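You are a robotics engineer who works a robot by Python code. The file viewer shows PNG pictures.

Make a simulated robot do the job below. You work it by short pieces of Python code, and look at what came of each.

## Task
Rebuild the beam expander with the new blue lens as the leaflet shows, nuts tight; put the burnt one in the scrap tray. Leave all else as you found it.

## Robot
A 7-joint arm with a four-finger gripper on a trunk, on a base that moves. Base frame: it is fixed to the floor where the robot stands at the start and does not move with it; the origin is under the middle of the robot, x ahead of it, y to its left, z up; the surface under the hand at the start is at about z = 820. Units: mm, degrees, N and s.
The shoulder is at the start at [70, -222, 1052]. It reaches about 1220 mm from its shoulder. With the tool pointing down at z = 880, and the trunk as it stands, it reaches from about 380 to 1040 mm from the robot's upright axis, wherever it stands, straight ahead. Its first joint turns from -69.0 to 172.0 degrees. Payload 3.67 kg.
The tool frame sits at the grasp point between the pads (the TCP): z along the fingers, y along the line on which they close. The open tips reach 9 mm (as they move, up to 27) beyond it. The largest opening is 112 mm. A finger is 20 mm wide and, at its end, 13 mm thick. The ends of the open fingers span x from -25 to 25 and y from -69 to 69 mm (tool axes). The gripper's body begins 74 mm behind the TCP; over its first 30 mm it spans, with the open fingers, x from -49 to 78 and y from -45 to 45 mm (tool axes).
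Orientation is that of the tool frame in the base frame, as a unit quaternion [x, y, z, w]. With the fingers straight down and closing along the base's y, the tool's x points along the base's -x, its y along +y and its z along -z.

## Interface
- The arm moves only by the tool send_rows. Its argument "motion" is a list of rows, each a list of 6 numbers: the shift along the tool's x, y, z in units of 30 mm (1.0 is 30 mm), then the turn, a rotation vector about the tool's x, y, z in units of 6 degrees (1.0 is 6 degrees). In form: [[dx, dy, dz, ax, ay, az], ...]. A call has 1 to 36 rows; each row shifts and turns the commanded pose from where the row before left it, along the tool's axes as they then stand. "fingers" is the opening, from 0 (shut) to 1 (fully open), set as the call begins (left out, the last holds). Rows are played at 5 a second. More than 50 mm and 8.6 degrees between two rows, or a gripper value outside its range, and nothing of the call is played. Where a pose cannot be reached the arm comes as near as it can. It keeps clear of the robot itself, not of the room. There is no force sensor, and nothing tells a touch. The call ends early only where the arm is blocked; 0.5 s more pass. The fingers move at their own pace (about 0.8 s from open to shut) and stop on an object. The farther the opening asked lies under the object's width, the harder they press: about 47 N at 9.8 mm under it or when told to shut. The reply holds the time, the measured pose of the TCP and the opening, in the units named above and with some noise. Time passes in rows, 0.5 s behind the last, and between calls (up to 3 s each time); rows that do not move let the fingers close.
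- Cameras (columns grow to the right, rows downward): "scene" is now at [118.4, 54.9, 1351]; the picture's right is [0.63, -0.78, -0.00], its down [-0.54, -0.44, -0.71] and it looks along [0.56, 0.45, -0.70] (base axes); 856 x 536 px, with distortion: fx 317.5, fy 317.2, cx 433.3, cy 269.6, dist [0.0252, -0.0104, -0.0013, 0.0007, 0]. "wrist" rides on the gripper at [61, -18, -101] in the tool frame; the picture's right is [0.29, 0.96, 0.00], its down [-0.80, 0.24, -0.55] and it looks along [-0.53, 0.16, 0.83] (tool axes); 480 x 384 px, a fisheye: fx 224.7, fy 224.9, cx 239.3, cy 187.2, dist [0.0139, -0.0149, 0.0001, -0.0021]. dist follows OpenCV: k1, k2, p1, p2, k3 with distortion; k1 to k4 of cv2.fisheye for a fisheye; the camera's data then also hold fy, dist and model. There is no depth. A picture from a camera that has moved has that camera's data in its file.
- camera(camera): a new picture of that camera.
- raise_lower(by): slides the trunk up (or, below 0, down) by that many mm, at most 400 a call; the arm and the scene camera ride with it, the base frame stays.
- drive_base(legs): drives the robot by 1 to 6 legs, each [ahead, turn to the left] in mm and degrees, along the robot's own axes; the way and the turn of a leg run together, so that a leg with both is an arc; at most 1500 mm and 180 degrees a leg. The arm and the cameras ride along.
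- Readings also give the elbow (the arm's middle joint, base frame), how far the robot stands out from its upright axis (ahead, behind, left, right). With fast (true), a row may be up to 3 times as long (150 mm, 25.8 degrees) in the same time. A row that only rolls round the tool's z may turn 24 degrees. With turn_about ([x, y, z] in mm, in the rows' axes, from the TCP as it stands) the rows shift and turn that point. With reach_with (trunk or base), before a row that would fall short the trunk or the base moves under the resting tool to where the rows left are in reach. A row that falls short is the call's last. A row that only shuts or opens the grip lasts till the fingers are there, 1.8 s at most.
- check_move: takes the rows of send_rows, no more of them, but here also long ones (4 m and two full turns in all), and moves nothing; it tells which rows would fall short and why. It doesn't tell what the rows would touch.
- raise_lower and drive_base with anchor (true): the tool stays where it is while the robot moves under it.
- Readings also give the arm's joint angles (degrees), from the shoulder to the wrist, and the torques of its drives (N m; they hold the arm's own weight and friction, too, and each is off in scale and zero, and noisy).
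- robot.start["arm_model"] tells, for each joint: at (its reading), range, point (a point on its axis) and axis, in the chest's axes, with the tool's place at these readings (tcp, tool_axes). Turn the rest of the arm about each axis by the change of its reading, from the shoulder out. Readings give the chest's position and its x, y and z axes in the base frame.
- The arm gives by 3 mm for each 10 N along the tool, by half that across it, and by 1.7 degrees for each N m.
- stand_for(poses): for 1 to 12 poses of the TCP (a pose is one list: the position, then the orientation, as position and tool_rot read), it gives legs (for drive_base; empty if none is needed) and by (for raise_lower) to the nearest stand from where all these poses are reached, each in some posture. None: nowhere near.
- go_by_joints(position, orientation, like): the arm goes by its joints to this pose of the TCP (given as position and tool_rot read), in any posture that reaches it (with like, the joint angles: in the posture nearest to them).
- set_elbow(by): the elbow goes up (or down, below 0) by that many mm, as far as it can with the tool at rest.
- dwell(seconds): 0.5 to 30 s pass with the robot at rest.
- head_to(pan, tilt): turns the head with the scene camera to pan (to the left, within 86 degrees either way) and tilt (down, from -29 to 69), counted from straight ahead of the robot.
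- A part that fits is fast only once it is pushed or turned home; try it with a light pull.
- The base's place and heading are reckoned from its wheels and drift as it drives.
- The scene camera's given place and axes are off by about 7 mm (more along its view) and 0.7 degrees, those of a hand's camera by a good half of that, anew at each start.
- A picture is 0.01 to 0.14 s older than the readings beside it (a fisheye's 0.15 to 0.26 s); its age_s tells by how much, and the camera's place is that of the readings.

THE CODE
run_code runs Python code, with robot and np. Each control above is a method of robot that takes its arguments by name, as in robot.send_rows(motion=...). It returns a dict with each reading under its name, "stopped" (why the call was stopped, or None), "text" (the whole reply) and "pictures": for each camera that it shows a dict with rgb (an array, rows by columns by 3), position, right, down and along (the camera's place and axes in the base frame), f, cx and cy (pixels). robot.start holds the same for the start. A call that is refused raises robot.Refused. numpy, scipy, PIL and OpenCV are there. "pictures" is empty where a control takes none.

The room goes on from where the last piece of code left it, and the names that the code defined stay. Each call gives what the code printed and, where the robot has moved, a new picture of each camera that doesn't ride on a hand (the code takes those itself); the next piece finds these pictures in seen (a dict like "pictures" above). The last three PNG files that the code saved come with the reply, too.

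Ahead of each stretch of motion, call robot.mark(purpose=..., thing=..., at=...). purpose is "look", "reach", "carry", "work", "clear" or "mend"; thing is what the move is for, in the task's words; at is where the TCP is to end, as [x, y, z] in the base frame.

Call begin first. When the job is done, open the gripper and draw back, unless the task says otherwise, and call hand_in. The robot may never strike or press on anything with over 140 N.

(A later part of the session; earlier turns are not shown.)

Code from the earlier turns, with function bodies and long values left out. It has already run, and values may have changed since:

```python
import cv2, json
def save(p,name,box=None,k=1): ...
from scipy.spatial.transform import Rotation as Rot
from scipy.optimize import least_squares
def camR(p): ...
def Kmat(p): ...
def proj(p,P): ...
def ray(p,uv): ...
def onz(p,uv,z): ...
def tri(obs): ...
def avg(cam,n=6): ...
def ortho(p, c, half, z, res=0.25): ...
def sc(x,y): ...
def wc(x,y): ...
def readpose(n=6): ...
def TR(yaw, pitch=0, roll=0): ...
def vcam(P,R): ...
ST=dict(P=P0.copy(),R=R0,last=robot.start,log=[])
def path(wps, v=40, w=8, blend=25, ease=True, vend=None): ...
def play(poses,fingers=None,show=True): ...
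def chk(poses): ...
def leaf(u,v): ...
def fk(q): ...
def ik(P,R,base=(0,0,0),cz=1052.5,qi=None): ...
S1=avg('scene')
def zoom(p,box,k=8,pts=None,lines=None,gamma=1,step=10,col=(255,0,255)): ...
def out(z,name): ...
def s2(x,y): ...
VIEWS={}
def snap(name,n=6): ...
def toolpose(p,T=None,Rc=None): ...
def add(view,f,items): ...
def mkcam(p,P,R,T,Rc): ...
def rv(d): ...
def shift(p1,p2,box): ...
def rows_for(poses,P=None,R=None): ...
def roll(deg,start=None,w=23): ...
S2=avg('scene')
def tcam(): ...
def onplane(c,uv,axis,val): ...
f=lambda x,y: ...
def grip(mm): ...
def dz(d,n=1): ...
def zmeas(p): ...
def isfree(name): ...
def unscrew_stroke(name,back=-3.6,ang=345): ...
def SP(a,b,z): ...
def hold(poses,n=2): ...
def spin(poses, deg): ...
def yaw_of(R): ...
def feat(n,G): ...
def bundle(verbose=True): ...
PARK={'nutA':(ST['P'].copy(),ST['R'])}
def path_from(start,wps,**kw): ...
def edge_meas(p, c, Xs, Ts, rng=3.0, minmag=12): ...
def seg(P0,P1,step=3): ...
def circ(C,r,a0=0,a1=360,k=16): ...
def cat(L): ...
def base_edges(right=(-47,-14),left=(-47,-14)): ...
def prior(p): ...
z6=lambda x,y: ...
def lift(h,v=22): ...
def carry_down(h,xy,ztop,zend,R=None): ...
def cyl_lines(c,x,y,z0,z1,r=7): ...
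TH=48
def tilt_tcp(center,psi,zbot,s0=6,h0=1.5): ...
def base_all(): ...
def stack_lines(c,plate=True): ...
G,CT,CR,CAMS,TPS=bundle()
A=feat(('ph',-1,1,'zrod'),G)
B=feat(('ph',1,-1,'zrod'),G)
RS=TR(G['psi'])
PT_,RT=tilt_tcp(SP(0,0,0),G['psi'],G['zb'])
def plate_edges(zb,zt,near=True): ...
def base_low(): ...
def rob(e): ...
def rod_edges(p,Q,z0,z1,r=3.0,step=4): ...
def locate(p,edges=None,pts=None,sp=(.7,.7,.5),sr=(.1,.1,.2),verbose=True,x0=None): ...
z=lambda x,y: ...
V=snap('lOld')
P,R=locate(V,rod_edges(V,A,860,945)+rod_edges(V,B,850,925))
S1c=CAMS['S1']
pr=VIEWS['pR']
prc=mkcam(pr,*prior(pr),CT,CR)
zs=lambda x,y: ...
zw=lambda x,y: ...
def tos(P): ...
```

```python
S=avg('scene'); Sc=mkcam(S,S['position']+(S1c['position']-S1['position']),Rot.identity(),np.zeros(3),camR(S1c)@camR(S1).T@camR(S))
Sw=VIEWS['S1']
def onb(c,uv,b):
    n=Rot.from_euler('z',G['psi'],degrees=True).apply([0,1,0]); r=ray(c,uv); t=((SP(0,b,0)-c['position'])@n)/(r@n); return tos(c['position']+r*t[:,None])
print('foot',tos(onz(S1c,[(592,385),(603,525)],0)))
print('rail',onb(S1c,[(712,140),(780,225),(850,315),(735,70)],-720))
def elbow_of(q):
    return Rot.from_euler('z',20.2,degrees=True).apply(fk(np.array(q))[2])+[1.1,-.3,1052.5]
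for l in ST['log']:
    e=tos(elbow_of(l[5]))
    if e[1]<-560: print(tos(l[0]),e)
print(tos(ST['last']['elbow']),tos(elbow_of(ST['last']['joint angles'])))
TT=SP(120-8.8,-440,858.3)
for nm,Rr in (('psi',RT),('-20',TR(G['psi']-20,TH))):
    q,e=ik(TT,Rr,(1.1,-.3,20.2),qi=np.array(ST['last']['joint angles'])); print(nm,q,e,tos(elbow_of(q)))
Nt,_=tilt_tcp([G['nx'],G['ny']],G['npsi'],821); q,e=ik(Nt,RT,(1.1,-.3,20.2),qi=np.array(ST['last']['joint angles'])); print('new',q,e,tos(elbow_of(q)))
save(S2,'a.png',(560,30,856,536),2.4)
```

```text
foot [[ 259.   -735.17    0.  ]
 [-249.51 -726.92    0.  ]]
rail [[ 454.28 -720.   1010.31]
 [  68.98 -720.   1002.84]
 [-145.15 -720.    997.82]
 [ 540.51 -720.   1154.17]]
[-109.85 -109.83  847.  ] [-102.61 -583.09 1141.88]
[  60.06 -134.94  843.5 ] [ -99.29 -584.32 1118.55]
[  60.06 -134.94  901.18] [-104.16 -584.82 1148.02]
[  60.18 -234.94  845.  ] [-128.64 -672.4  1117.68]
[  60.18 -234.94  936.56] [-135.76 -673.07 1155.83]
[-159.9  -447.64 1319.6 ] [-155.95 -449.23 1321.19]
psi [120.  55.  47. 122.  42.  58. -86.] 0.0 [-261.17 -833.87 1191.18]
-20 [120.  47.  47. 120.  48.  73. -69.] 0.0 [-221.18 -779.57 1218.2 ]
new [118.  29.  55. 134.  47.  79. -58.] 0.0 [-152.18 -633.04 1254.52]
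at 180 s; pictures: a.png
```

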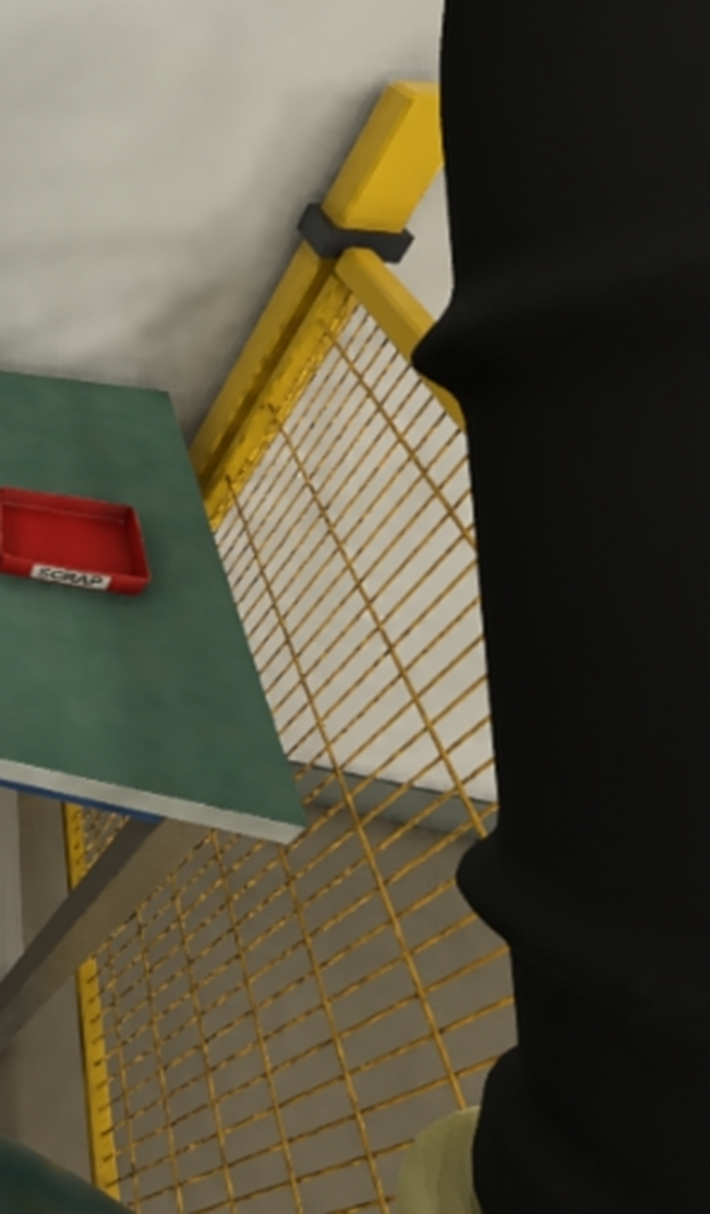

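```python
c0=CAMS['W0']; print('foot plate',tos(onz(c0,[(125,3),(111,20),(110,78)],0)))
ims=[cv2.resize(VIEWS[k]['rgb'],None,fx=1.4,fy=1.4) for k in ('v2','v3','W0','uA3')]
out(np.vstack([np.hstack(ims[:2]),np.hstack(ims[2:])]),'a.png')
qn=np.array(ST['last']['joint angles'])
for dy in (-30,-40):
    Pt,Rr=tilt_tcp(SP(116,-442,0),G['psi']+dy,823); 
    for qi in (qn,np.array([140,10,35,110,90,60,-70.])):
        q,e=ik(Pt,Rr,(1.1,-.3,20.2),qi=qi); print(dy,q,e,tos(elbow_of(q)))
```

```text
foot plate [[-509.79 -668.99    0.  ]
 [-427.37 -748.08    0.  ]
 [-103.2  -758.81    0.  ]]
-30 [120.  43.  47. 118.  53.  79. -61.] 0.0 [-203.84 -750.05 1230.38]
-30 [135.  25.  24. 118.  60.  60. -48.] 0.0 [-217.17 -621.88 1366.76]
-40 [119.  39.  48. 115.  59.  85. -55.] 0.0 [-185.2  -718.36 1235.51]
-40 [134.  20.  23. 115.  70.  62. -43.] 0.0 [-205.74 -578.14 1371.31]
at 180 s; pictures: a.png
```

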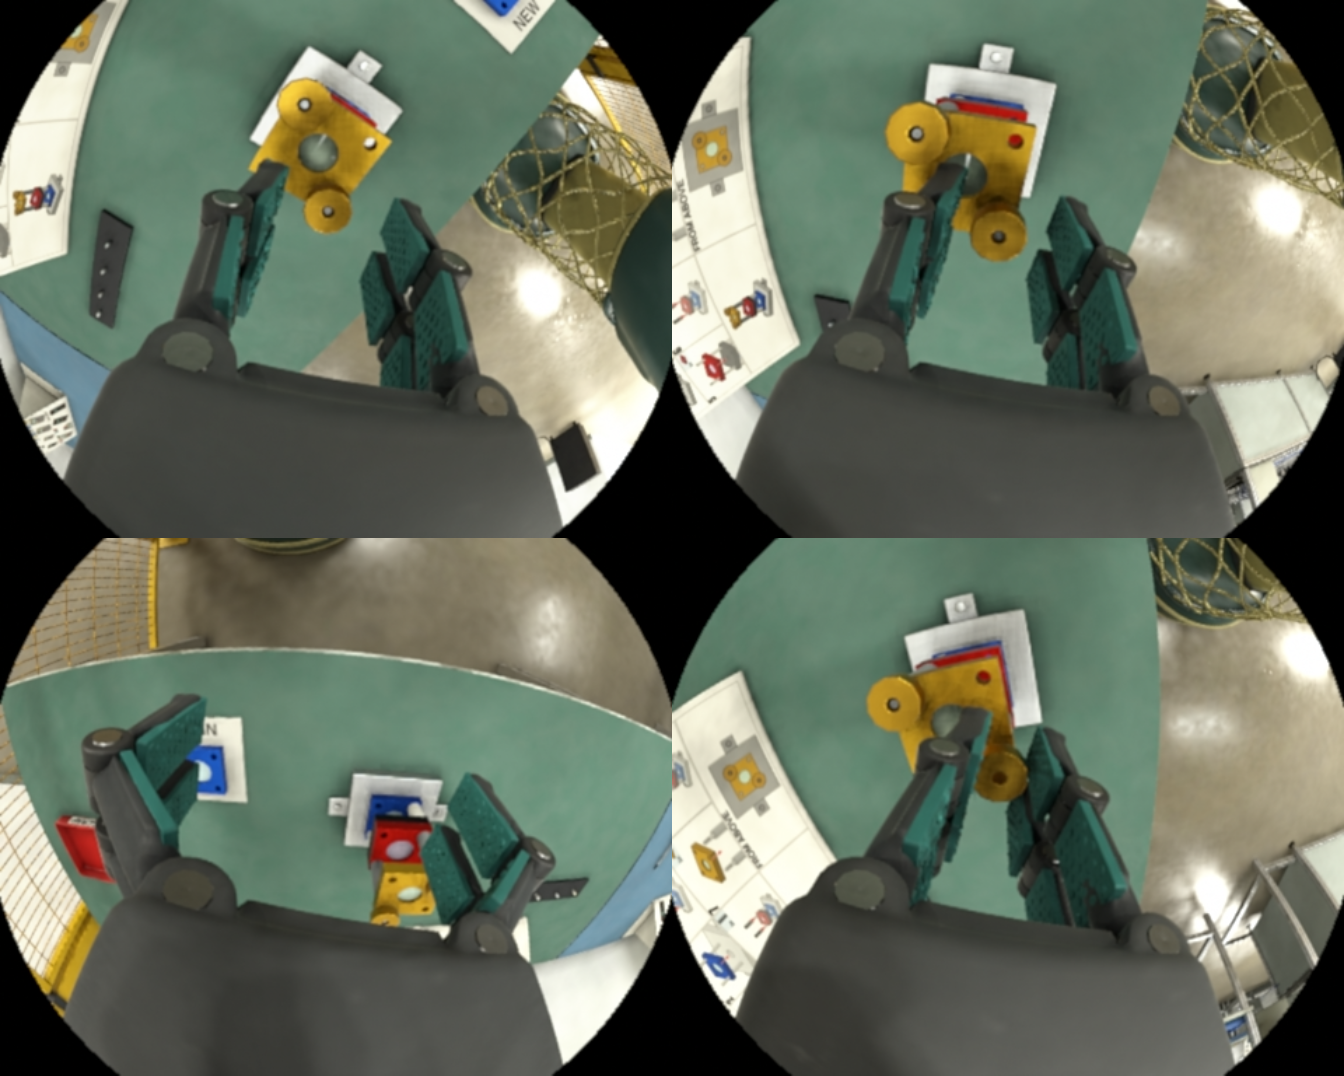

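```python
PTR,RTR=tilt_tcp(SP(118,-442,0),G['psi']-35,823); print(PTR)
pp=lift(16,10); P=pp[-1][0]
pp+=path_from(pp[-1],[(P+[0,0,22],None),(np.r_[SP(85,-300,0)[:2],1000],RTR),(np.r_[SP(105,-385,0)[:2],945],RTR)],v=42,blend=50)
print(len(pp),chk(pp)); r=play(pp); print(tos(r['elbow']))
V=snap('tOld'); save(V,'w.png',k=2)
```

```text
[832.92  -0.71 859.97]
16 every row is in reach
t 184.2 cmd [815.9   48.73 945.  ] err [-3.5   1.87  1.1 ] rot [-0.12  0.12 -0.29] open 56.1 
   q [124.5, 36.4, 52.1, 115.0, 64.8, 86.1, -60.6] tau [44.99, -6.86, 18.94, -7.24, -1.33, 1.0, -0.12] stopped None
[-198.12 -700.6  1279.9 ]
at 184 s; pictures: scene, w.png
```

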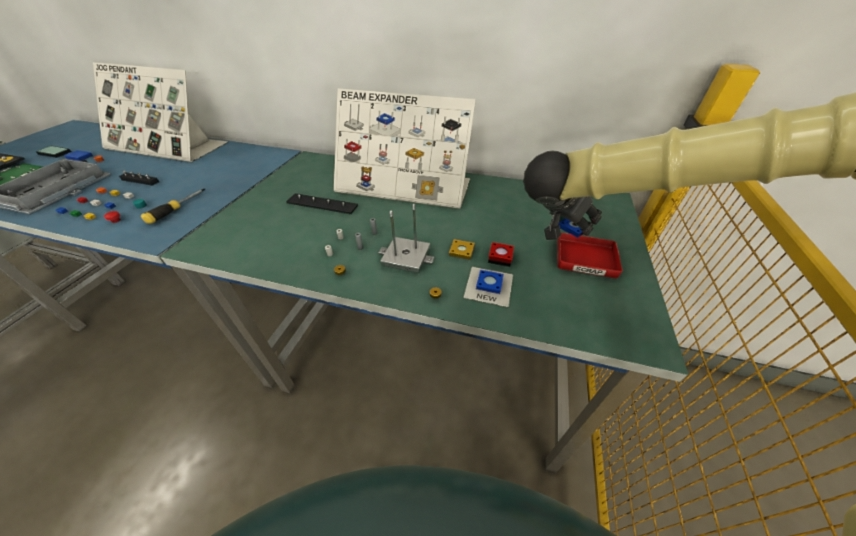

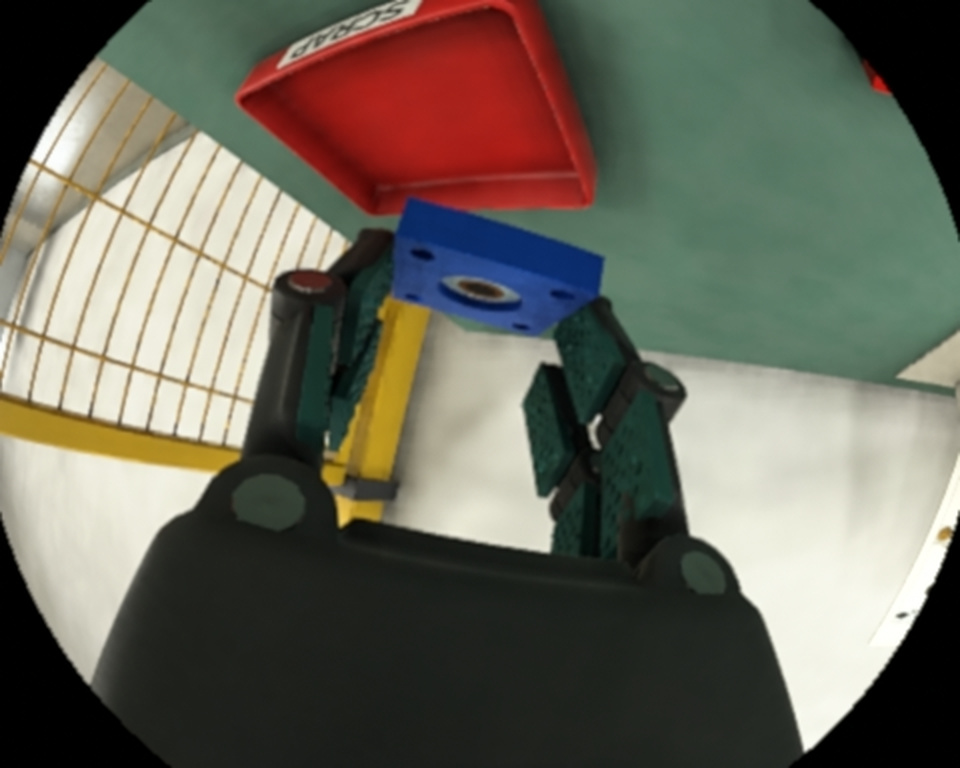

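```python
c=mkcam(V,*prior(V),CT,CR)
print('rim',tos(onz(c,[(118,49.5),(185,107),(296.5,103.5),(253,1)],845)))
print('rail',onb(c,[(1,215),(100,234)],-720))
Pd=PTR-[-2.5,1.5,0.8]; 
pp=path([(np.r_[Pd[:2],915],None),(Pd+[0,0,9],None)],v=35,blend=40)+[(Pd+[0,0,z],RTR) for z in (3.5,0.5,-1.2)]
r=play(hold(pp,1)); print(tos(r['elbow']))
V=snap('pOld'); print(zmeas(V)); save(V,'w.png',k=2)
```

```text
rim [[  57.25 -506.69  845.  ]
 [ 169.98 -506.49  845.  ]
 [ 171.21 -371.64  845.  ]
 [  56.27 -373.71  845.  ]]
rail [[  33.84 -720.   1053.22]
 [ 242.82 -720.   1052.72]]
t 186.3 cmd [835.42  -2.21 857.97] err [-2.42  1.41  3.73] rot [-0.01  0.1  -0.25] open 56.1 
   q [119.9, 40.3, 46.8, 115.7, 56.3, 81.8, -57.9] tau [40.76, -8.22, 18.32, -4.11, -0.27, 0.16, -0.2] stopped None
[-195.49 -729.57 1236.3 ]
[832.26   0.38 861.79]
at 186 s; pictures: scene, w.png
```

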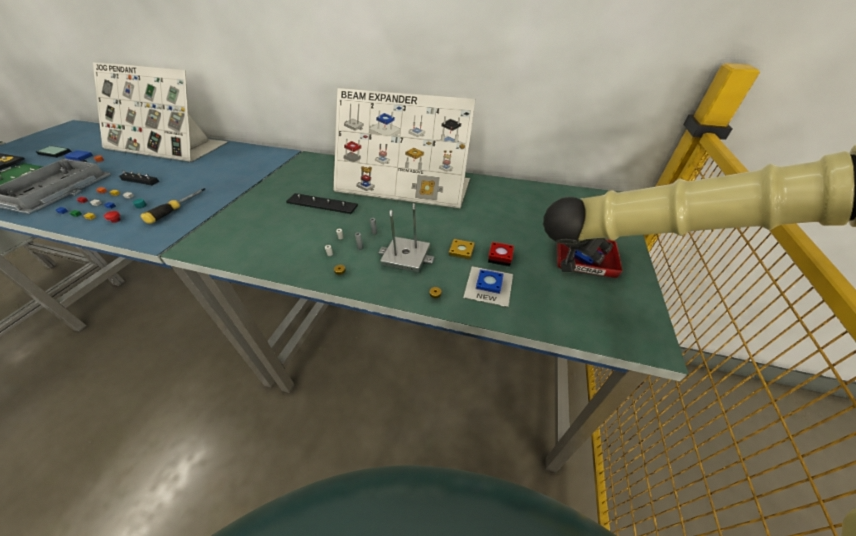

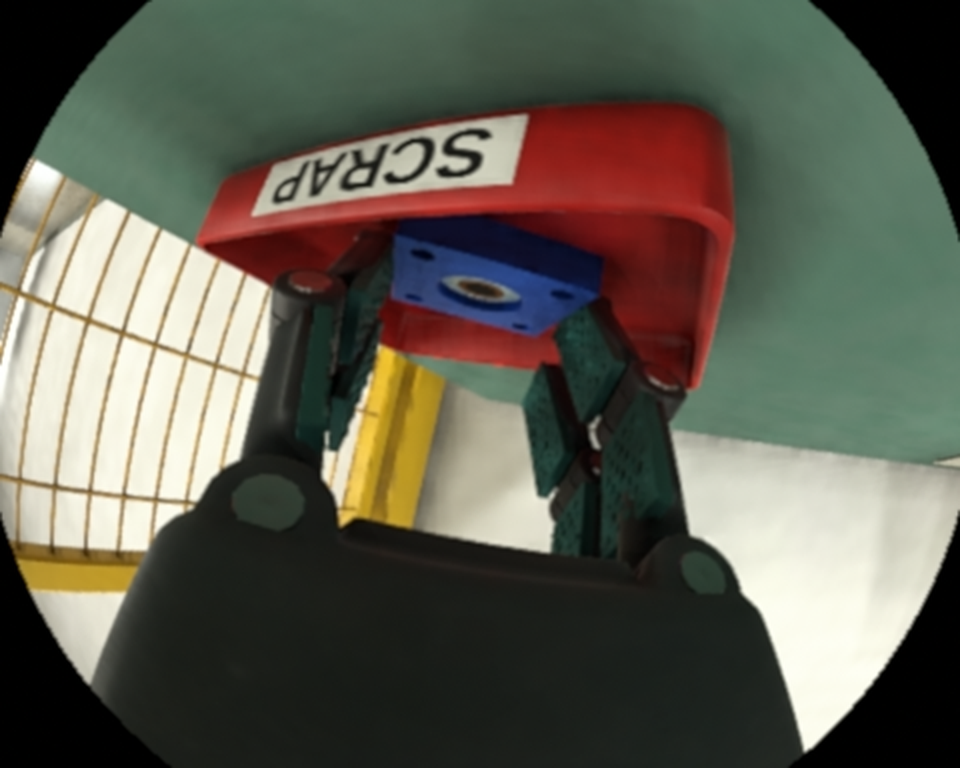

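```python
robot.mark(purpose='clear',thing='burnt blue lens',at=[833,0,920])
grip(66)
ZN0=G['zN']-12.0
PN,RN=tilt_tcp([G['nx'],G['ny']],G['npsi'],ZN0+0.3); print(PN,ZN0)
OFT=np.array([-2.2,0.8,0.6])
robot.mark(purpose='reach',thing='new blue lens',at=PN.round().tolist())
P=ST['P']; zt_=RN.apply([0,0,1])
pp=path([(P+[0,0,75],None),(SP(35,-330,950),TR(G['psi']-24,TH)),(PN-OFT-75*zt_+[0,0,10],RN),(PN-OFT-30*zt_,RN)],v=40,blend=40)
print(len(pp),chk(pp))
play(pp[:3],show=False); r=play(hold(pp[3:],1),fingers=74); print(tos(r['elbow']))
V=snap('hNew'); c=mkcam(V,*prior(V),CT,CR)
fn=[('nh',a_,b_) for a_ in(-1,1) for b_ in (-1,1)]+[('nc',a_,b_) for a_ in(-1,1) for b_ in (-1,1)]
out(zoom(V,(180,70,320,170),8,proj(c,[feat(n,G) for n in fn]),gamma=.8),'a.png')
```

```text
t 187.2 grip err [-3.12  2.01  1.03] open 65.9 tau [44.04, -8.09, 18.96, -5.82, -1.1, 0.98, -0.19] None
[629.94 176.57 857.8 ] 820.5244626470161
14 every row is in reach
t 191.1 cmd [610.39 170.88 877.27] err [-2.59  1.12  1.43] rot [ 0.17  0.3  -0.15] open 73.9 
   q [120.9, 27.8, 55.6, 136.1, 50.7, 79.2, -56.4] tau [39.47, -2.0, 16.63, -4.13, -1.01, 1.09, -0.17] stopped None
[-161.51 -621.8  1275.3 ]
at 191 s; pictures: scene, a.png
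```

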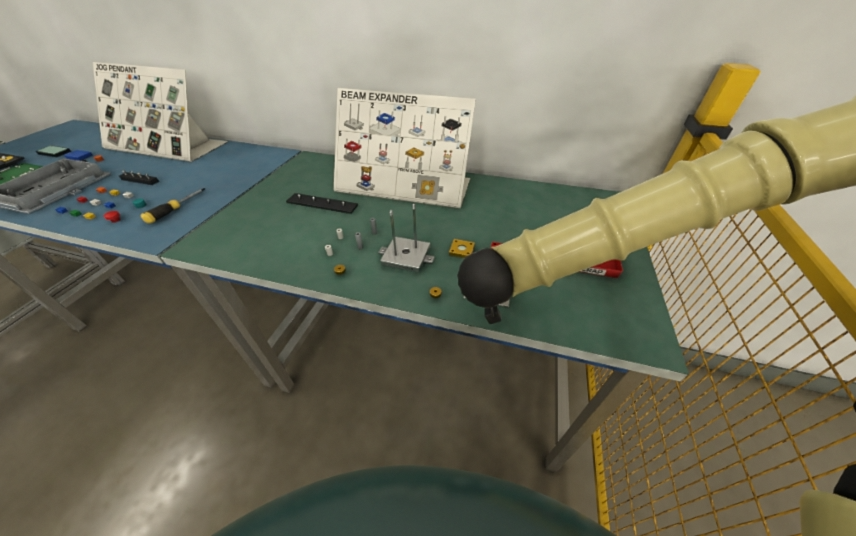

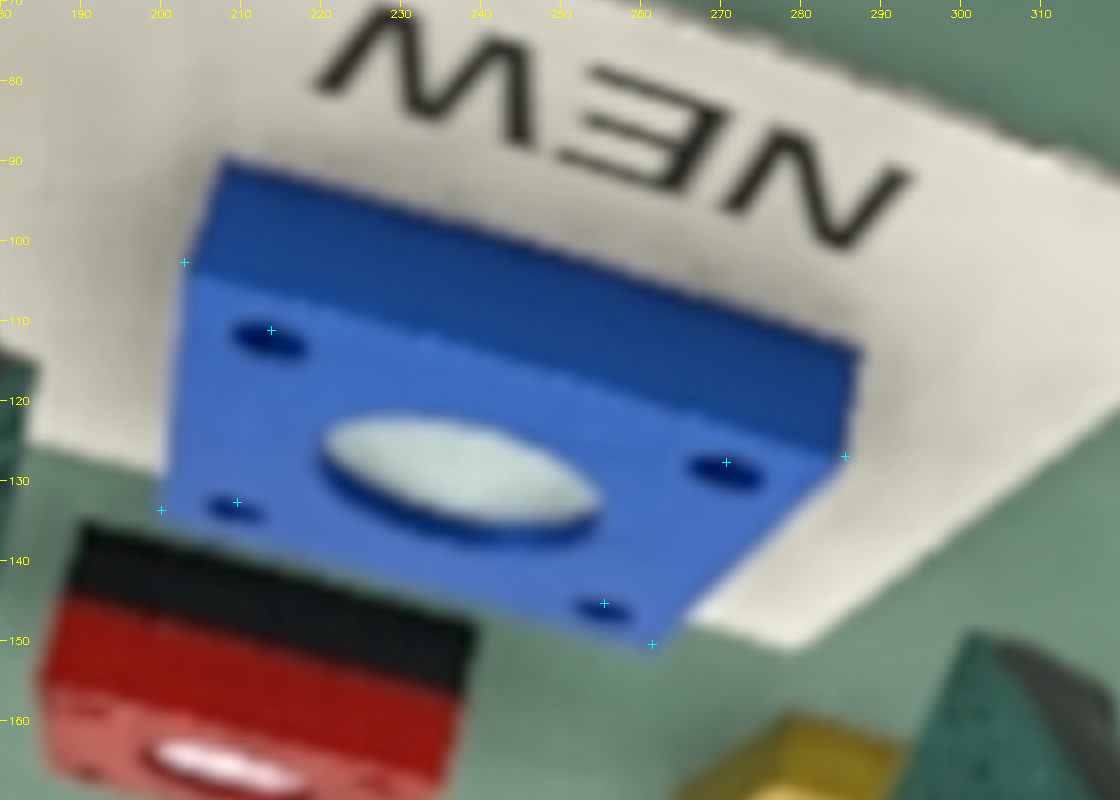

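```python
def plate_model(th=12,sides=True,far=True):
    # plate frame: a away, b left, z up, origin at centre of top face
    g,w=20.0,G['w']; L=[circ([a_*g,b_*g,0],3.3,k=12) for a_ in(-1,1) for b_ in(-1,1)]
    L.append(seg([-w,-w+3,-th],[-w,w-3,-th],2))
    if far: L.append(seg([w,-w+3,0],[w,w-3,0],2))
    return L
def fit_plate(p,P0,R0,pts=None,edges=None,sr=(1,1,1),sp=(3,3,3),verbose=True):
    # P0,R0: guess of the plate in the tool frame; priors on turns are about the plate's axes
    c=tcam(); x=np.zeros(6); X,T=cat(edges) if edges else (None,None)
    pose=lambda x:(P0+R0.apply(x[:3]),R0*rv(x[3:]))
    for it in range(4):
        use=bool(edges) and not(it==0 and pts); P,R=pose(x)
        if use: n,q,ok=edge_meas(p,c,P+R.apply(X),R.apply(T),rng=3 if it==0 else 1.6,minmag=6)
        def f(x,raw=False):
            P,R=pose(x); e=((proj(c,P+R.apply(X[ok]))-q[ok])*n[ok]).sum(1) if use else np.zeros(0)
            e2=(proj(c,P+R.apply([a for a,_ in pts]))-[b for _,b in pts]).ravel() if pts else np.zeros(0)
            if raw: return e,e2
            return np.r_[rob(e/.4)*.6,rob(e2/.25),x/np.r_[sp,sr]]
        x=least_squares(f,x).x
    e,e2=f(x,True); P,R=pose(x); p['ppts']=q[ok] if edges else None
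    if verbose: print('plate in hand',P,'x',x,'edges',len(e),e.std().round(2) if len(e) else '','pts',e2)
    return P,R
RP0=RT.inv()*Rot.from_euler('z',G['psi'],degrees=True); PP0=RT.inv().apply(SP(0,0,G['zbl'])-PT_); print(PP0)
H4=[np.array([a_*20.,b_*20.,0]) for a_,b_ in((-1,-1),(-1,1),(1,-1),(1,1))]
z=lambda x,y:(170+x/6,y/6)
Po,Ro=fit_plate(VIEWS['lOld'],PP0,RP0,list(zip(H4,[z(246,760),z(664,882),z(220,891),z(540,978)])),plate_model(),sr=(.3,.3,.3))
z=lambda x,y:(180+x/8,70+y/8)
Pn,Rn=fit_plate(V,PP0+[0,0,30],RP0,list(zip(H4,[z(269,341),z(724,472),z(234,510),z(602,611)])),plate_model(far=False),sr=(.3,.3,.5))
d=ST['R'].apply(Pn-Po); print('move',d)
```

```text
[12.65 -0.   23.2 ]
plate in hand [12.59  0.01 23.99] x [ 0.62  0.01 -0.48 -0.01  0.16 -0.04] edges 91 0.36 pts [ 0.05  0.33 -0.34  0.08  0.01 -0.21  0.15 -0.15]
plate in hand [11.99 -1.61 54.82] x [ 1.64 -1.61 -0.59 -0.11 -0.07  0.13] edges 72 0.21 pts [ 0.04  0.16 -0.08  0.23  0.16  0.03 -0.06  0.  ]
move [ 23.1    3.53 -20.19]
at 191 s; pictures: none, as the robot has not moved
```

```python
play(path([(ST['P']+d+[0,0,0.6],RN)],v=16))
grip(0)
V=snap('gNew')
z=lambda x,y:(170+x/6,y/6)
Pn,Rn=fit_plate(V,Po,Ro,None,plate_model(far=False),sr=(.3,.3,.3))
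print(ST['R'].apply(Pn-Po))
out(np.hstack([zoom(VIEWS['lOld'],(185,85,315,180),5,gamma=.7),zoom(V,(185,85,315,180),5,V['ppts'],gamma=.7)]),'b.png')
```

```text
t 193.0 cmd [633.49 174.41 857.68] err [-2.39  0.49  1.02] rot [ 0.17  0.3  -0.15] open 73.9 
   q [118.9, 28.3, 54.0, 133.6, 47.9, 77.6, -57.4] tau [40.13, -3.23, 16.94, -3.68, -1.16, 0.98, -0.09] stopped None
t 194.2 grip err [-2.69  0.59  0.62] open 56.0 tau [39.89, -2.36, 16.79, -3.8, -1.06, 1.05, -0.18] None
plate in hand [12.72  0.04 23.91] x [-0.15  0.03 -0.05 -0.03 -0.17  0.05] edges 72 0.23 pts []
[-0.15 -0.   -0.05]
at 194 s; pictures: scene, b.png
```

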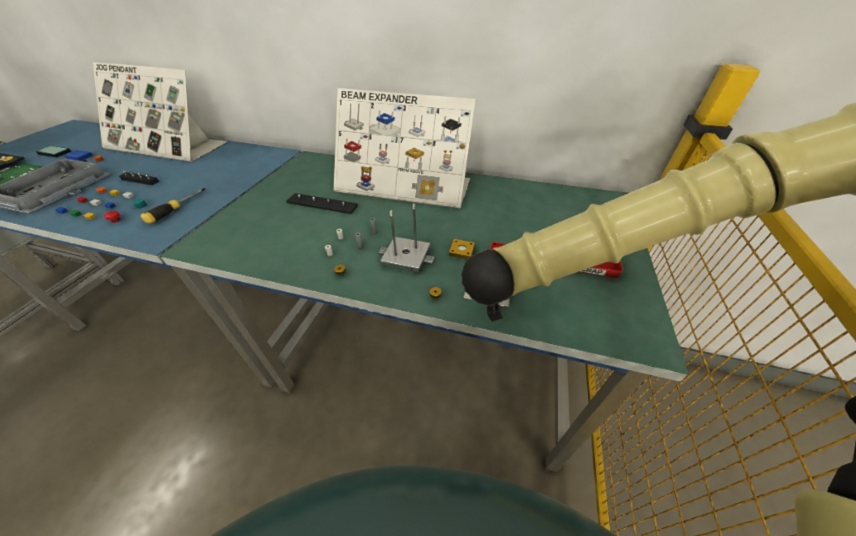

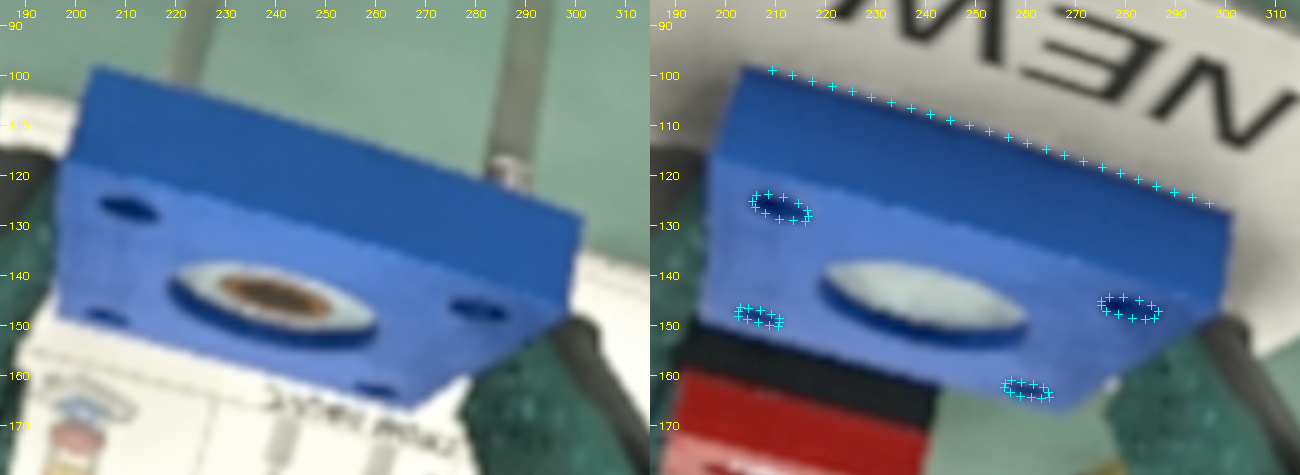

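```python
def far_edges():
    h=G['hb']; z=G['zb']
    return [seg(SP(h,-h+3,z),SP(h,-22,z),2),seg(SP(h,-3,z),SP(h,30,z),2),seg(SP(15,-h,z),SP(47,-h,z),2),seg(SP(16,h,z),SP(40,h,z),2)]
def loc_tilt(V): return locate(V,rod_edges(V,A,850,945)+rod_edges(V,B,850,925)+far_edges(),sr=(.1,.1,.15))
Pref,Rref=loc_tilt(VIEWS['lOld'])
def holes_world(P,R,Pp,Rp,th=12): return [P+R.apply(Pp+Rp.apply([a_*20,b_*20,-th])) for a_,b_ in((-1,1),(1,-1))]
HO=holes_world(Pref,Rref,Po,Ro); print('old holes - rods',HO[0]-A,HO[1]-B)
Hc=np.r_[VIEWS['lOld']['cmd'][0][:2]+[0.2,0],1007.5]
robot.mark(purpose='carry',thing='new blue lens',at=PT_.round().tolist())
P=ST['P']
pp=[(P+[0,0,6],RN)]+path_from((P+[0,0,6],RN),[(P+[0,0,150],None),(Hc+[0,-70,28],RT),(Hc+[0,0,28],RT),(Hc+[0,0,6],RT)],v=38,blend=40)+[(Hc+[0,0,2],RT),(Hc,RT)]
print(len(pp),chk(pp)); play(hold(pp,2))
V=snap('hIns'); P,R=loc_tilt(V); Pn,Rn=fit_plate(V,Po,Ro,None,plate_model(),sr=(.3,.3,.3))
HN=holes_world(P,R,Pn,Rn); print('new holes - rods',HN[0]-A,HN[1]-B)
out(zoom(V,(170,0,340,190),6,V['epts'],stack_lines(V['cam'],False),gamma=.8),'a.png')
```

```text
pose [621.   399.   996.26] vs cmd [-1.9   0.25  0.5 ] [0.01 0.04 0.08] d [-0.23  0.12  0.19  0.04  0.02 -0.  ] edges 124 0.19 pts []
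old holes - rods [ 0.73 -0.35 -7.23] [ 0.94 -0.44 -7.37]
16 every row is in reach
t 197.9 cmd [ 623.1   398.74 1007.5 ] err [-2.4   1.26  1.3 ] rot [ 0.   -0.08 -0.19] open 56.0 
   q [125.0, 7.9, 67.4, 108.8, 70.9, 77.3, -68.5] tau [44.68, 7.04, 18.53, -10.37, -1.25, 0.99, -0.22] stopped None
pose [ 620.88  399.77 1008.35] vs cmd [-2.22  1.03  0.85] [-0.02 -0.08 -0.14] d [ 0.02 -0.02 -0.18  0.01  0.02  0.05] edges 119 0.2 pts []
plate in hand [12.72  0.02 23.93] x [-0.13  0.01 -0.06 -0.06 -0.21  0.07] edges 89 0.34 pts []
new holes - rods [0.66 0.41 4.66] [0.79 0.2  4.84]
at 198 s; pictures: scene, a.png
```

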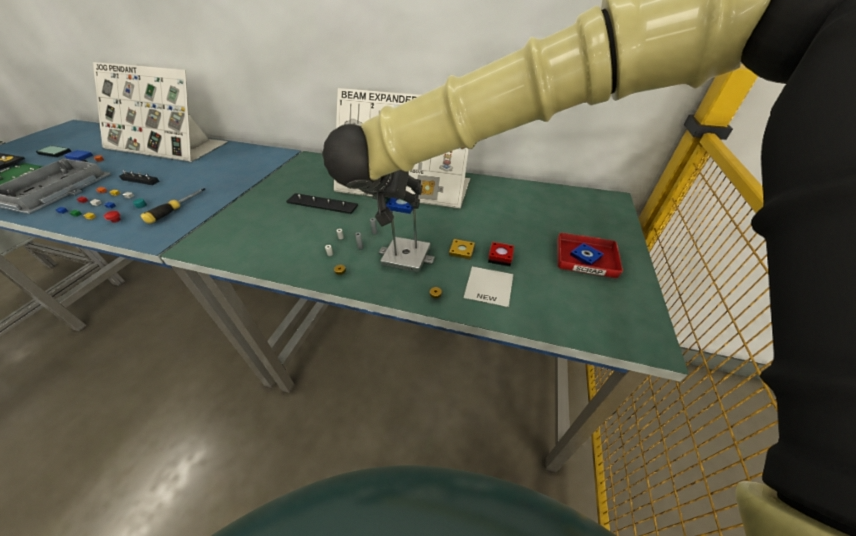

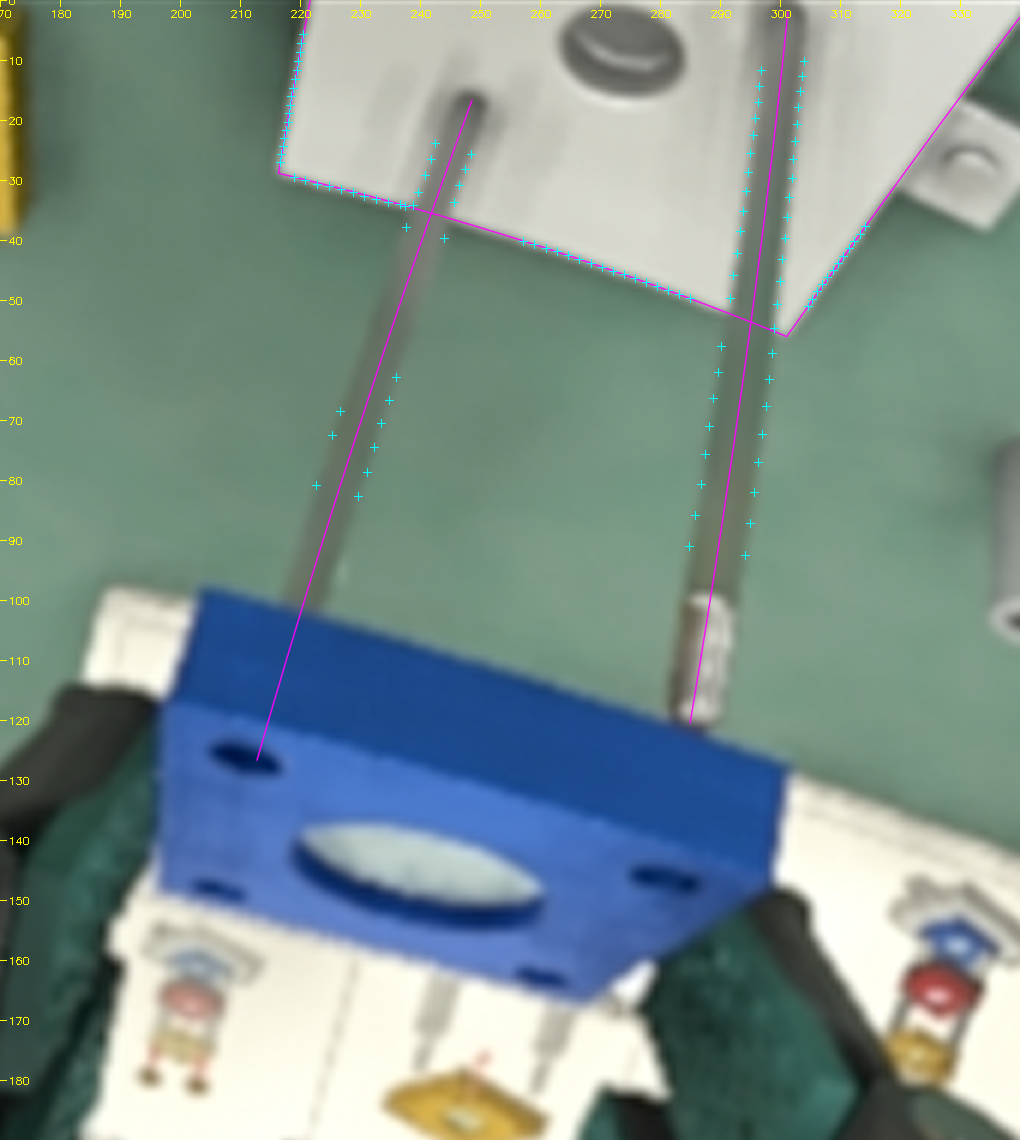

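```python
P=ST['P']+[0,-0.4,0]
play(hold([(P+[0,0,-z],RT) for z in (2,4,5.5,7)],1))
V=snap('i1'); P,R=loc_tilt(V); Pn2,Rn2=fit_plate(V,Pn,Rn,None,plate_model(),sr=(1,1,.3))
HN=holes_world(P,R,Pn2,Rn2); print('new holes - rods',HN[0]-A,HN[1]-B)
out(zoom(V,(170,60,340,190),6,None,stack_lines(V['cam'],False),gamma=.8),'a.png')
```

```text
t 199.1 cmd [ 623.1   398.34 1000.5 ] err [-1.4   1.46  1.1 ] rot [ 0.   -0.08 -0.19] open 56.0 
   q [124.7, 7.7, 67.0, 109.0, 70.4, 77.2, -67.9] tau [44.31, 7.36, 18.77, -10.58, -1.23, 0.83, -0.19] stopped None
pose [ 620.57  400.03 1002.35] vs cmd [-2.53  1.69  1.85] [-0.03 -0.06 -0.18] d [-0.86  0.32  0.2  -0.    0.02 -0.01] edges 114 0.17 pts []
plate in hand [12.68  0.04 24.14] x [ 0.19  0.03 -0.11  0.05  0.01  0.06] edges 91 0.36 pts []
new holes - rods [ 0.5   0.73 -1.42] [ 0.65  0.53 -1.3 ]
at 199 s; pictures: scene, a.png
```

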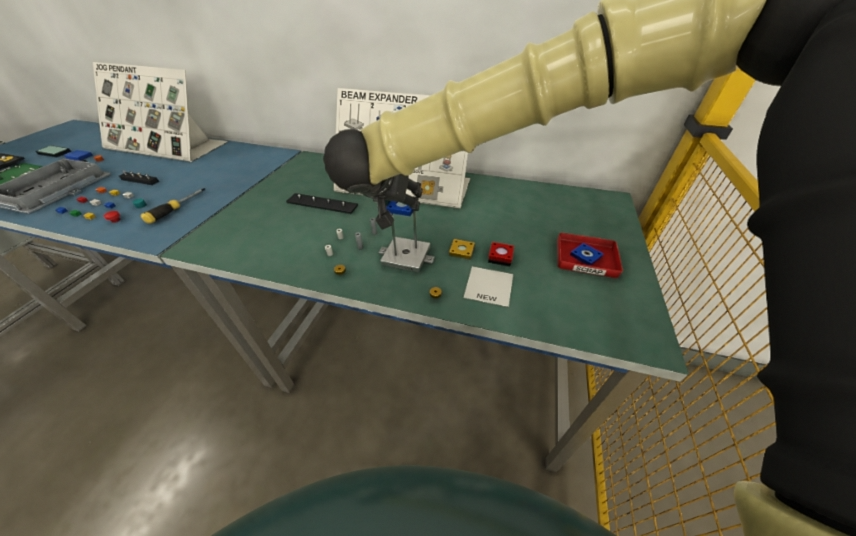

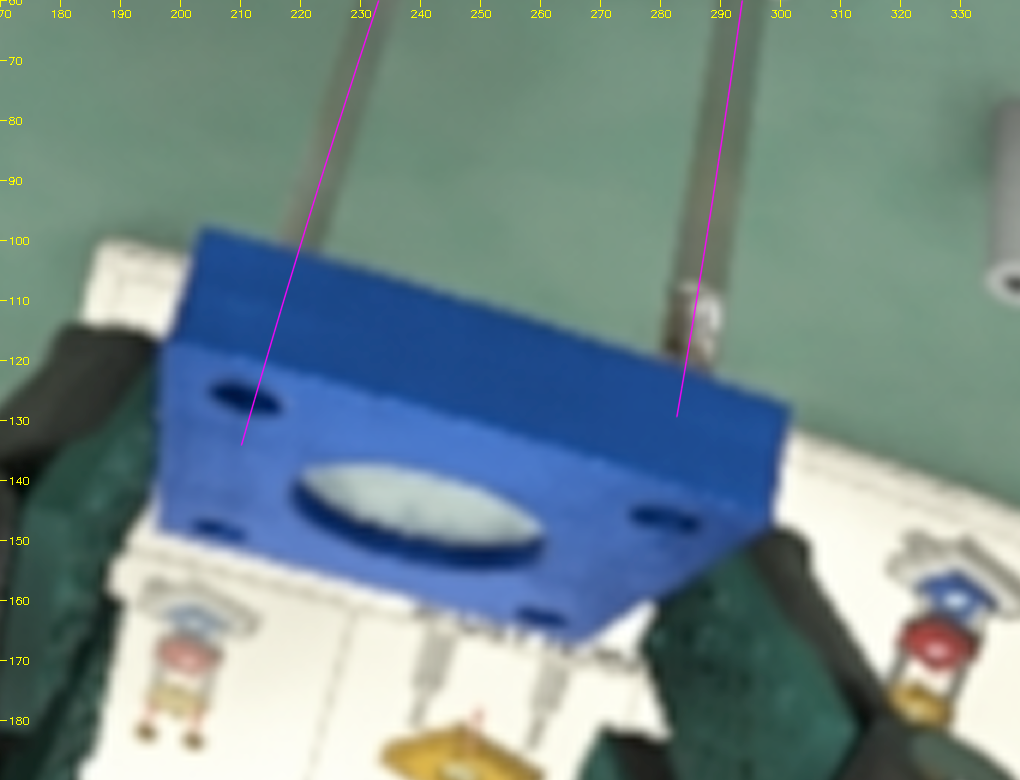

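```python
P=ST['P']+[0.15,-0.7,0]
play(hold([(P+[0,0,-z],RT) for z in (1,2.5,4)],1))
V=snap('i2'); P,R=loc_tilt(V); Pn2,Rn2=fit_plate(V,Pn,Rn,None,plate_model(),sr=(1,1,.3))
HN=holes_world(P,R,Pn2,Rn2); print('new holes - rods',HN[0]-A,HN[1]-B)
```

```text
t 200.1 cmd [623.25 397.64 996.5 ] err [-2.65  0.86  1.2 ] rot [ 0.   -0.08 -0.19] open 56.0 
   q [124.6, 7.7, 66.8, 109.2, 70.1, 77.1, -67.5] tau [43.86, 6.34, 18.67, -10.12, -1.07, 1.01, -0.11] stopped None
pose [620.5  399.08 998.54] vs cmd [-2.75  1.44  2.04] [-0.02 -0.14 -0.17] d [-0.29  0.    0.04  0.02  0.03  0.03] edges 119 0.17 pts []
plate in hand [12.7   0.04 24.16] x [ 0.19  0.02 -0.14 -0.02  0.1   0.03] edges 93 0.39 pts []
new holes - rods [ 0.48 -0.24 -5.27] [ 0.62 -0.45 -5.1 ]
at 200 s; pictures: scene
```

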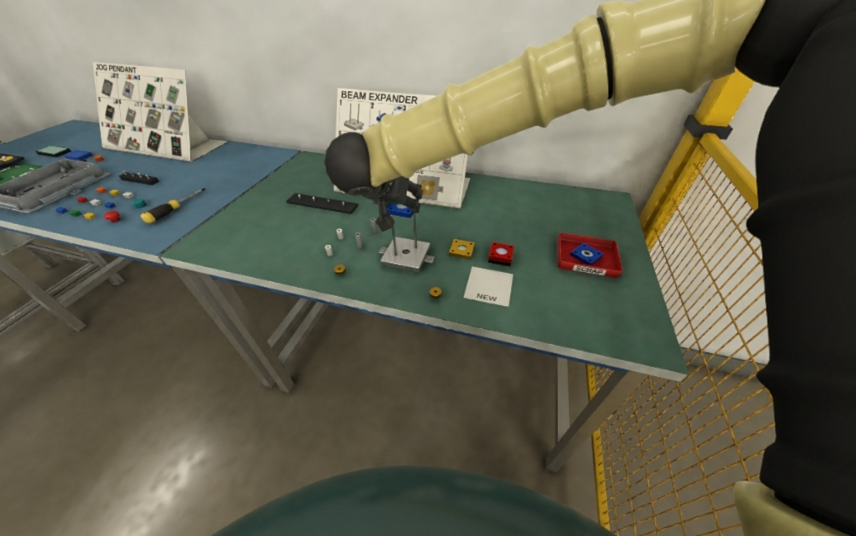

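```python
P=ST['P']+[0,0.3,0]
r=play([(P+[0,0,-z],RT) for z in (4,10,18,28)])
assert r['position'][2]-ST['P'][2]<3.5
Pe=np.array([623.0,398.5,869.8])
pp=path([(Pe+[0,0,7],RT)],v=16)+[(Pe+[0,0,z],RT) for z in (3,1,0)]
play(hold(pp,1))
V=snap('sNew'); P,R=locate(V,rod_edges(V,A,855,905)+rod_edges(V,B,855,905)+plate_edges(G['zb'],0)); print(PT_-P)
out(np.hstack([zoom(VIEWS['gOld'],(150,50,330,200),3.7,gamma=.7),zoom(V,(150,50,330,200),3.7,gamma=.7)]),'b.png')
```

```text
t 201.3 cmd [623.25 397.94 968.5 ] err [-2.05  0.86  1.6 ] rot [ 0.   -0.08 -0.19] open 56.0 
   q [123.1, 6.9, 65.2, 109.8, 67.9, 76.5, -65.3] tau [44.81, 7.12, 17.74, -9.13, -0.94, 1.36, -0.17] stopped None
t 203.7 cmd [623.  398.5 869.8] err [-1.7  2.6  3.3] rot [ 0.1  -0.07 -0.14] open 56.0 
   q [116.9, 4.1, 60.2, 110.0, 60.5, 75.4, -58.3] tau [43.14, 4.73, 16.83, -4.88, -0.18, 0.51, -0.2] stopped None
pose [620.3  400.03 872.65] vs cmd [-2.7   1.53  2.85] [ 0.07 -0.11 -0.04] d [-0.32 -0.47 -0.79 -0.   -0.    0.06] edges 71 0.32 pts []
[ 0.4  -0.49 -0.39]
at 204 s; pictures: scene, b.png
```

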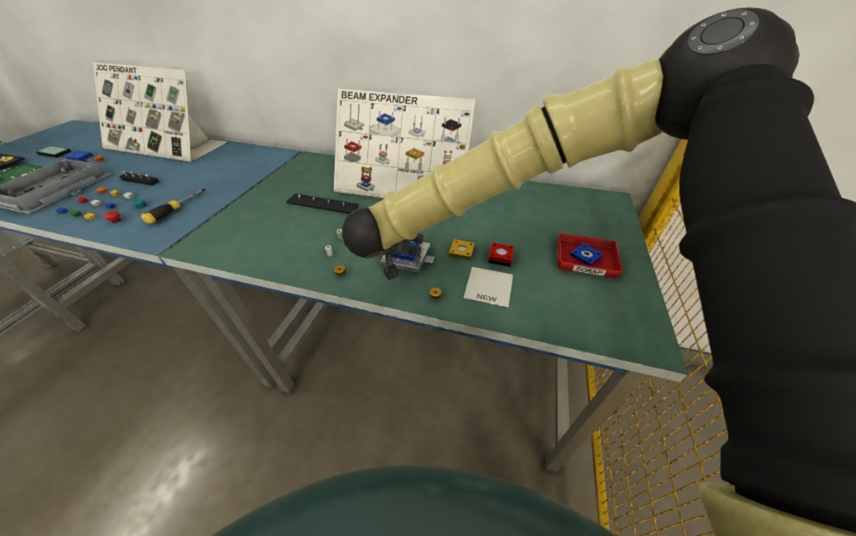

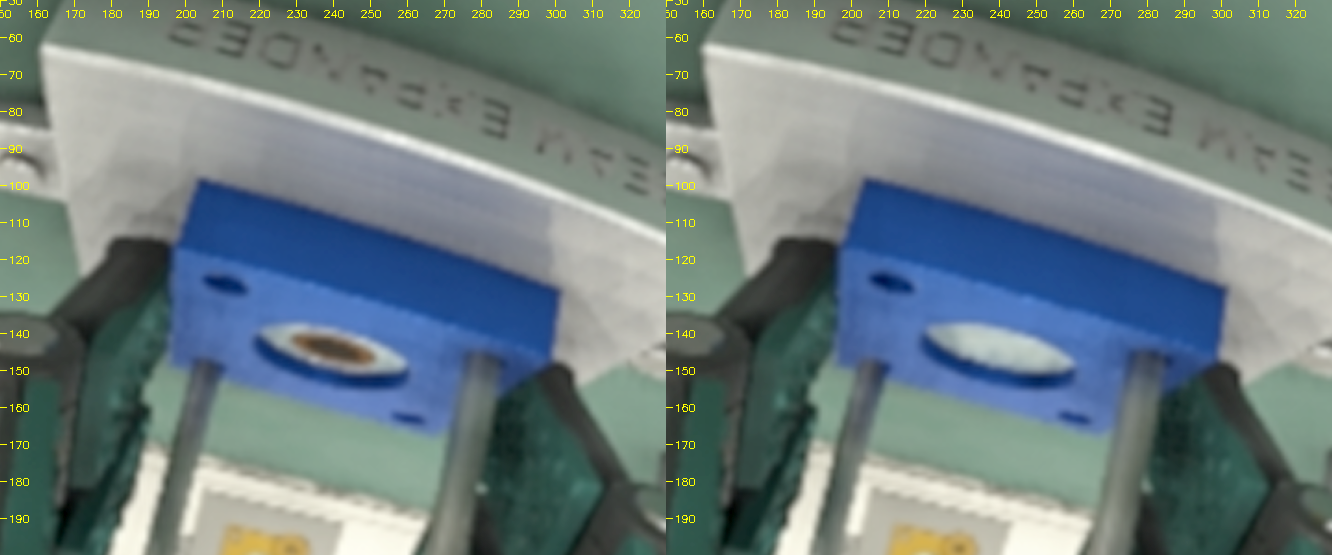

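```python
robot.mark(purpose='clear',thing='new blue lens',at=[520,380,960])
grip(76)
zt_=RT.apply([0,0,1]); P=ST['P']; PW=np.r_[PARK['whiteA'][0][:2],862.6]
pp=path([(P-125*zt_+[0,0,3],RT),(SP(-110,75,965),TR(G['psi'],24)),(np.r_[PW[:2],945],RS),(PW+[0,0,8],RS)],v=40,blend=45)+[(PW+[0,0,2.5],RS),(PW,RS)]
print(len(pp),chk(pp)); print(np.array([np.r_[tos(p),np.degrees((r*RS.inv()).magnitude())] for p,r in pp]))
play(pp[:5],show=False)
robot.mark(purpose='reach',thing='white spacer',at=PW.round().tolist())
play(pp[5:],fingers=28)
V=snap('aWA')
out(zoom(V,(195,110,285,210),7,None,[proj(tcam(),[[0,0,z] for z in (18,44)])],gamma=.7),'a.png')
```

```text
t 204.4 grip err [-1.8  0.3  0.8] open 76.0 tau [45.65, 5.09, 17.82, -7.76, -1.09, 1.08, -0.11] None
16 every row is in reach
[[ -20.07   -1.52  882.21   48.  ]
 [ -46.68   -1.52  907.03   48.  ]
 [ -73.     -1.24  931.57   48.  ]
 [ -92.53    5.76  949.69   47.93]
 [-102.58   22.13  958.83   40.66]
 [-105.96   45.09  961.66   33.38]
 [-105.32   69.78  962.79   26.1 ]
 [ -96.29   97.75  960.67   19.35]
 [ -79.8   128.64  955.67   12.8 ]
 [ -62.18  159.96  950.18    6.25]
 [ -49.42  182.62  936.14    0.  ]
 [ -45.3   189.94  906.99    0.  ]
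 [ -45.3   189.94  881.52    0.  ]
 [ -45.3   189.94  870.6     0.  ]
 [ -45.3   189.94  865.1     0.  ]
 [ -45.3   189.94  862.6     0.  ]]
t 208.4 cmd [543.54 576.91 862.6 ] err [-1.64  0.39  1.5 ] rot [-0.22 -0.14  0.23] open 27.9 
   q [101.6, -9.5, 78.5, 70.1, 105.3, 81.7, -95.3] tau [52.42, 5.08, 20.39, -5.25, -0.04, 0.32, -0.14] stopped None
at 208 s; pictures: scene, a.png
```

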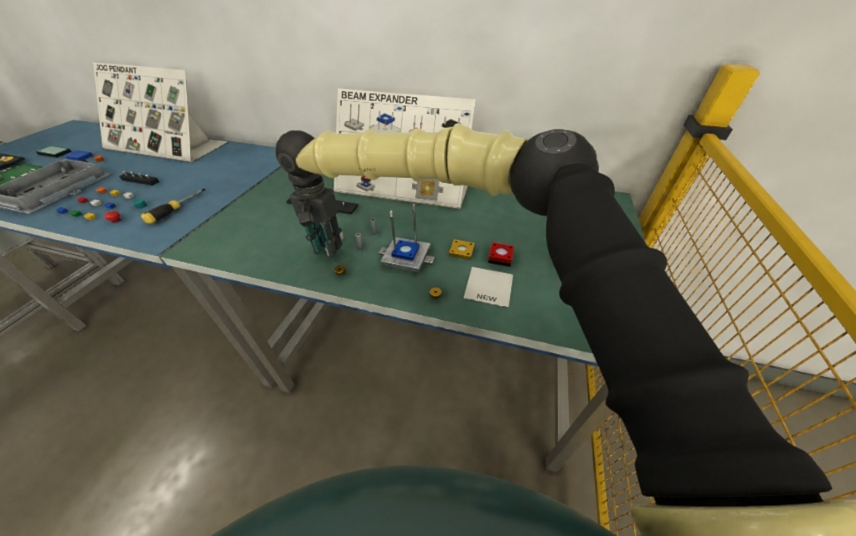

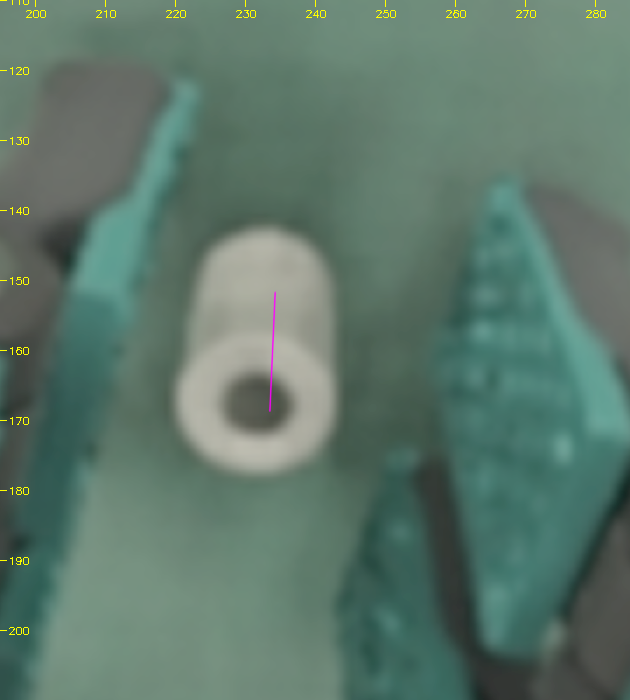

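```python
def fit_circle_tool(p,guess,r,ztool,a0=0,a1=360,rng=3):
    c=tcam(); C=np.array([guess[0],guess[1],ztool],float)
    for it in range(3):
        X,T=circ(C,r,a0,a1,24); n,q,ok=edge_meas(p,c,X,T,rng=rng if it==0 else 1.6,minmag=5)
        s=least_squares(lambda d: rob(((proj(c,X[ok]+[d[0],d[1],0])-q[ok])*n[ok]).sum(1)/.4),[0,0]); C[:2]+=s.x
    return C,ok.sum()
ZT=820.7
Pm=prior(V)[0]; zt=Pm[2]-(ZT+25.9)
g=onplane(tcam(),[(231.5,167.5)],2,zt)[0]; C,n=fit_circle_tool(V,g,7,zt,90,270); print(zt,g,C,n)
d=ST['R'].apply([C[0],C[1],0])
play([(ST['P']+d,RS)]*3,fingers=5.5)
V=snap('gWA2')
out(np.hstack([zoom(V,(205,110,285,210),7,None,cyl_lines(tcam(),0,0,zt,zt+25.9),gamma=.7),zoom(V,(205,110,285,210),7,gamma=.7)]),'a.png')
```

```text
17.160022492368512 [ 0.92 -1.54 17.16] [ 0.8  -1.51 17.16] 24
t 209.3 cmd [543.09 575.26 862.6 ] err [-3.19  1.34  1.2 ] rot [-0.22 -0.14  0.23] open 9.3 
   q [101.6, -9.4, 78.5, 70.4, 105.3, 81.6, -95.1] tau [52.44, 4.2, 19.52, -5.1, -0.02, 0.45, -0.05] stopped None
at 209 s; pictures: scene, a.png
```

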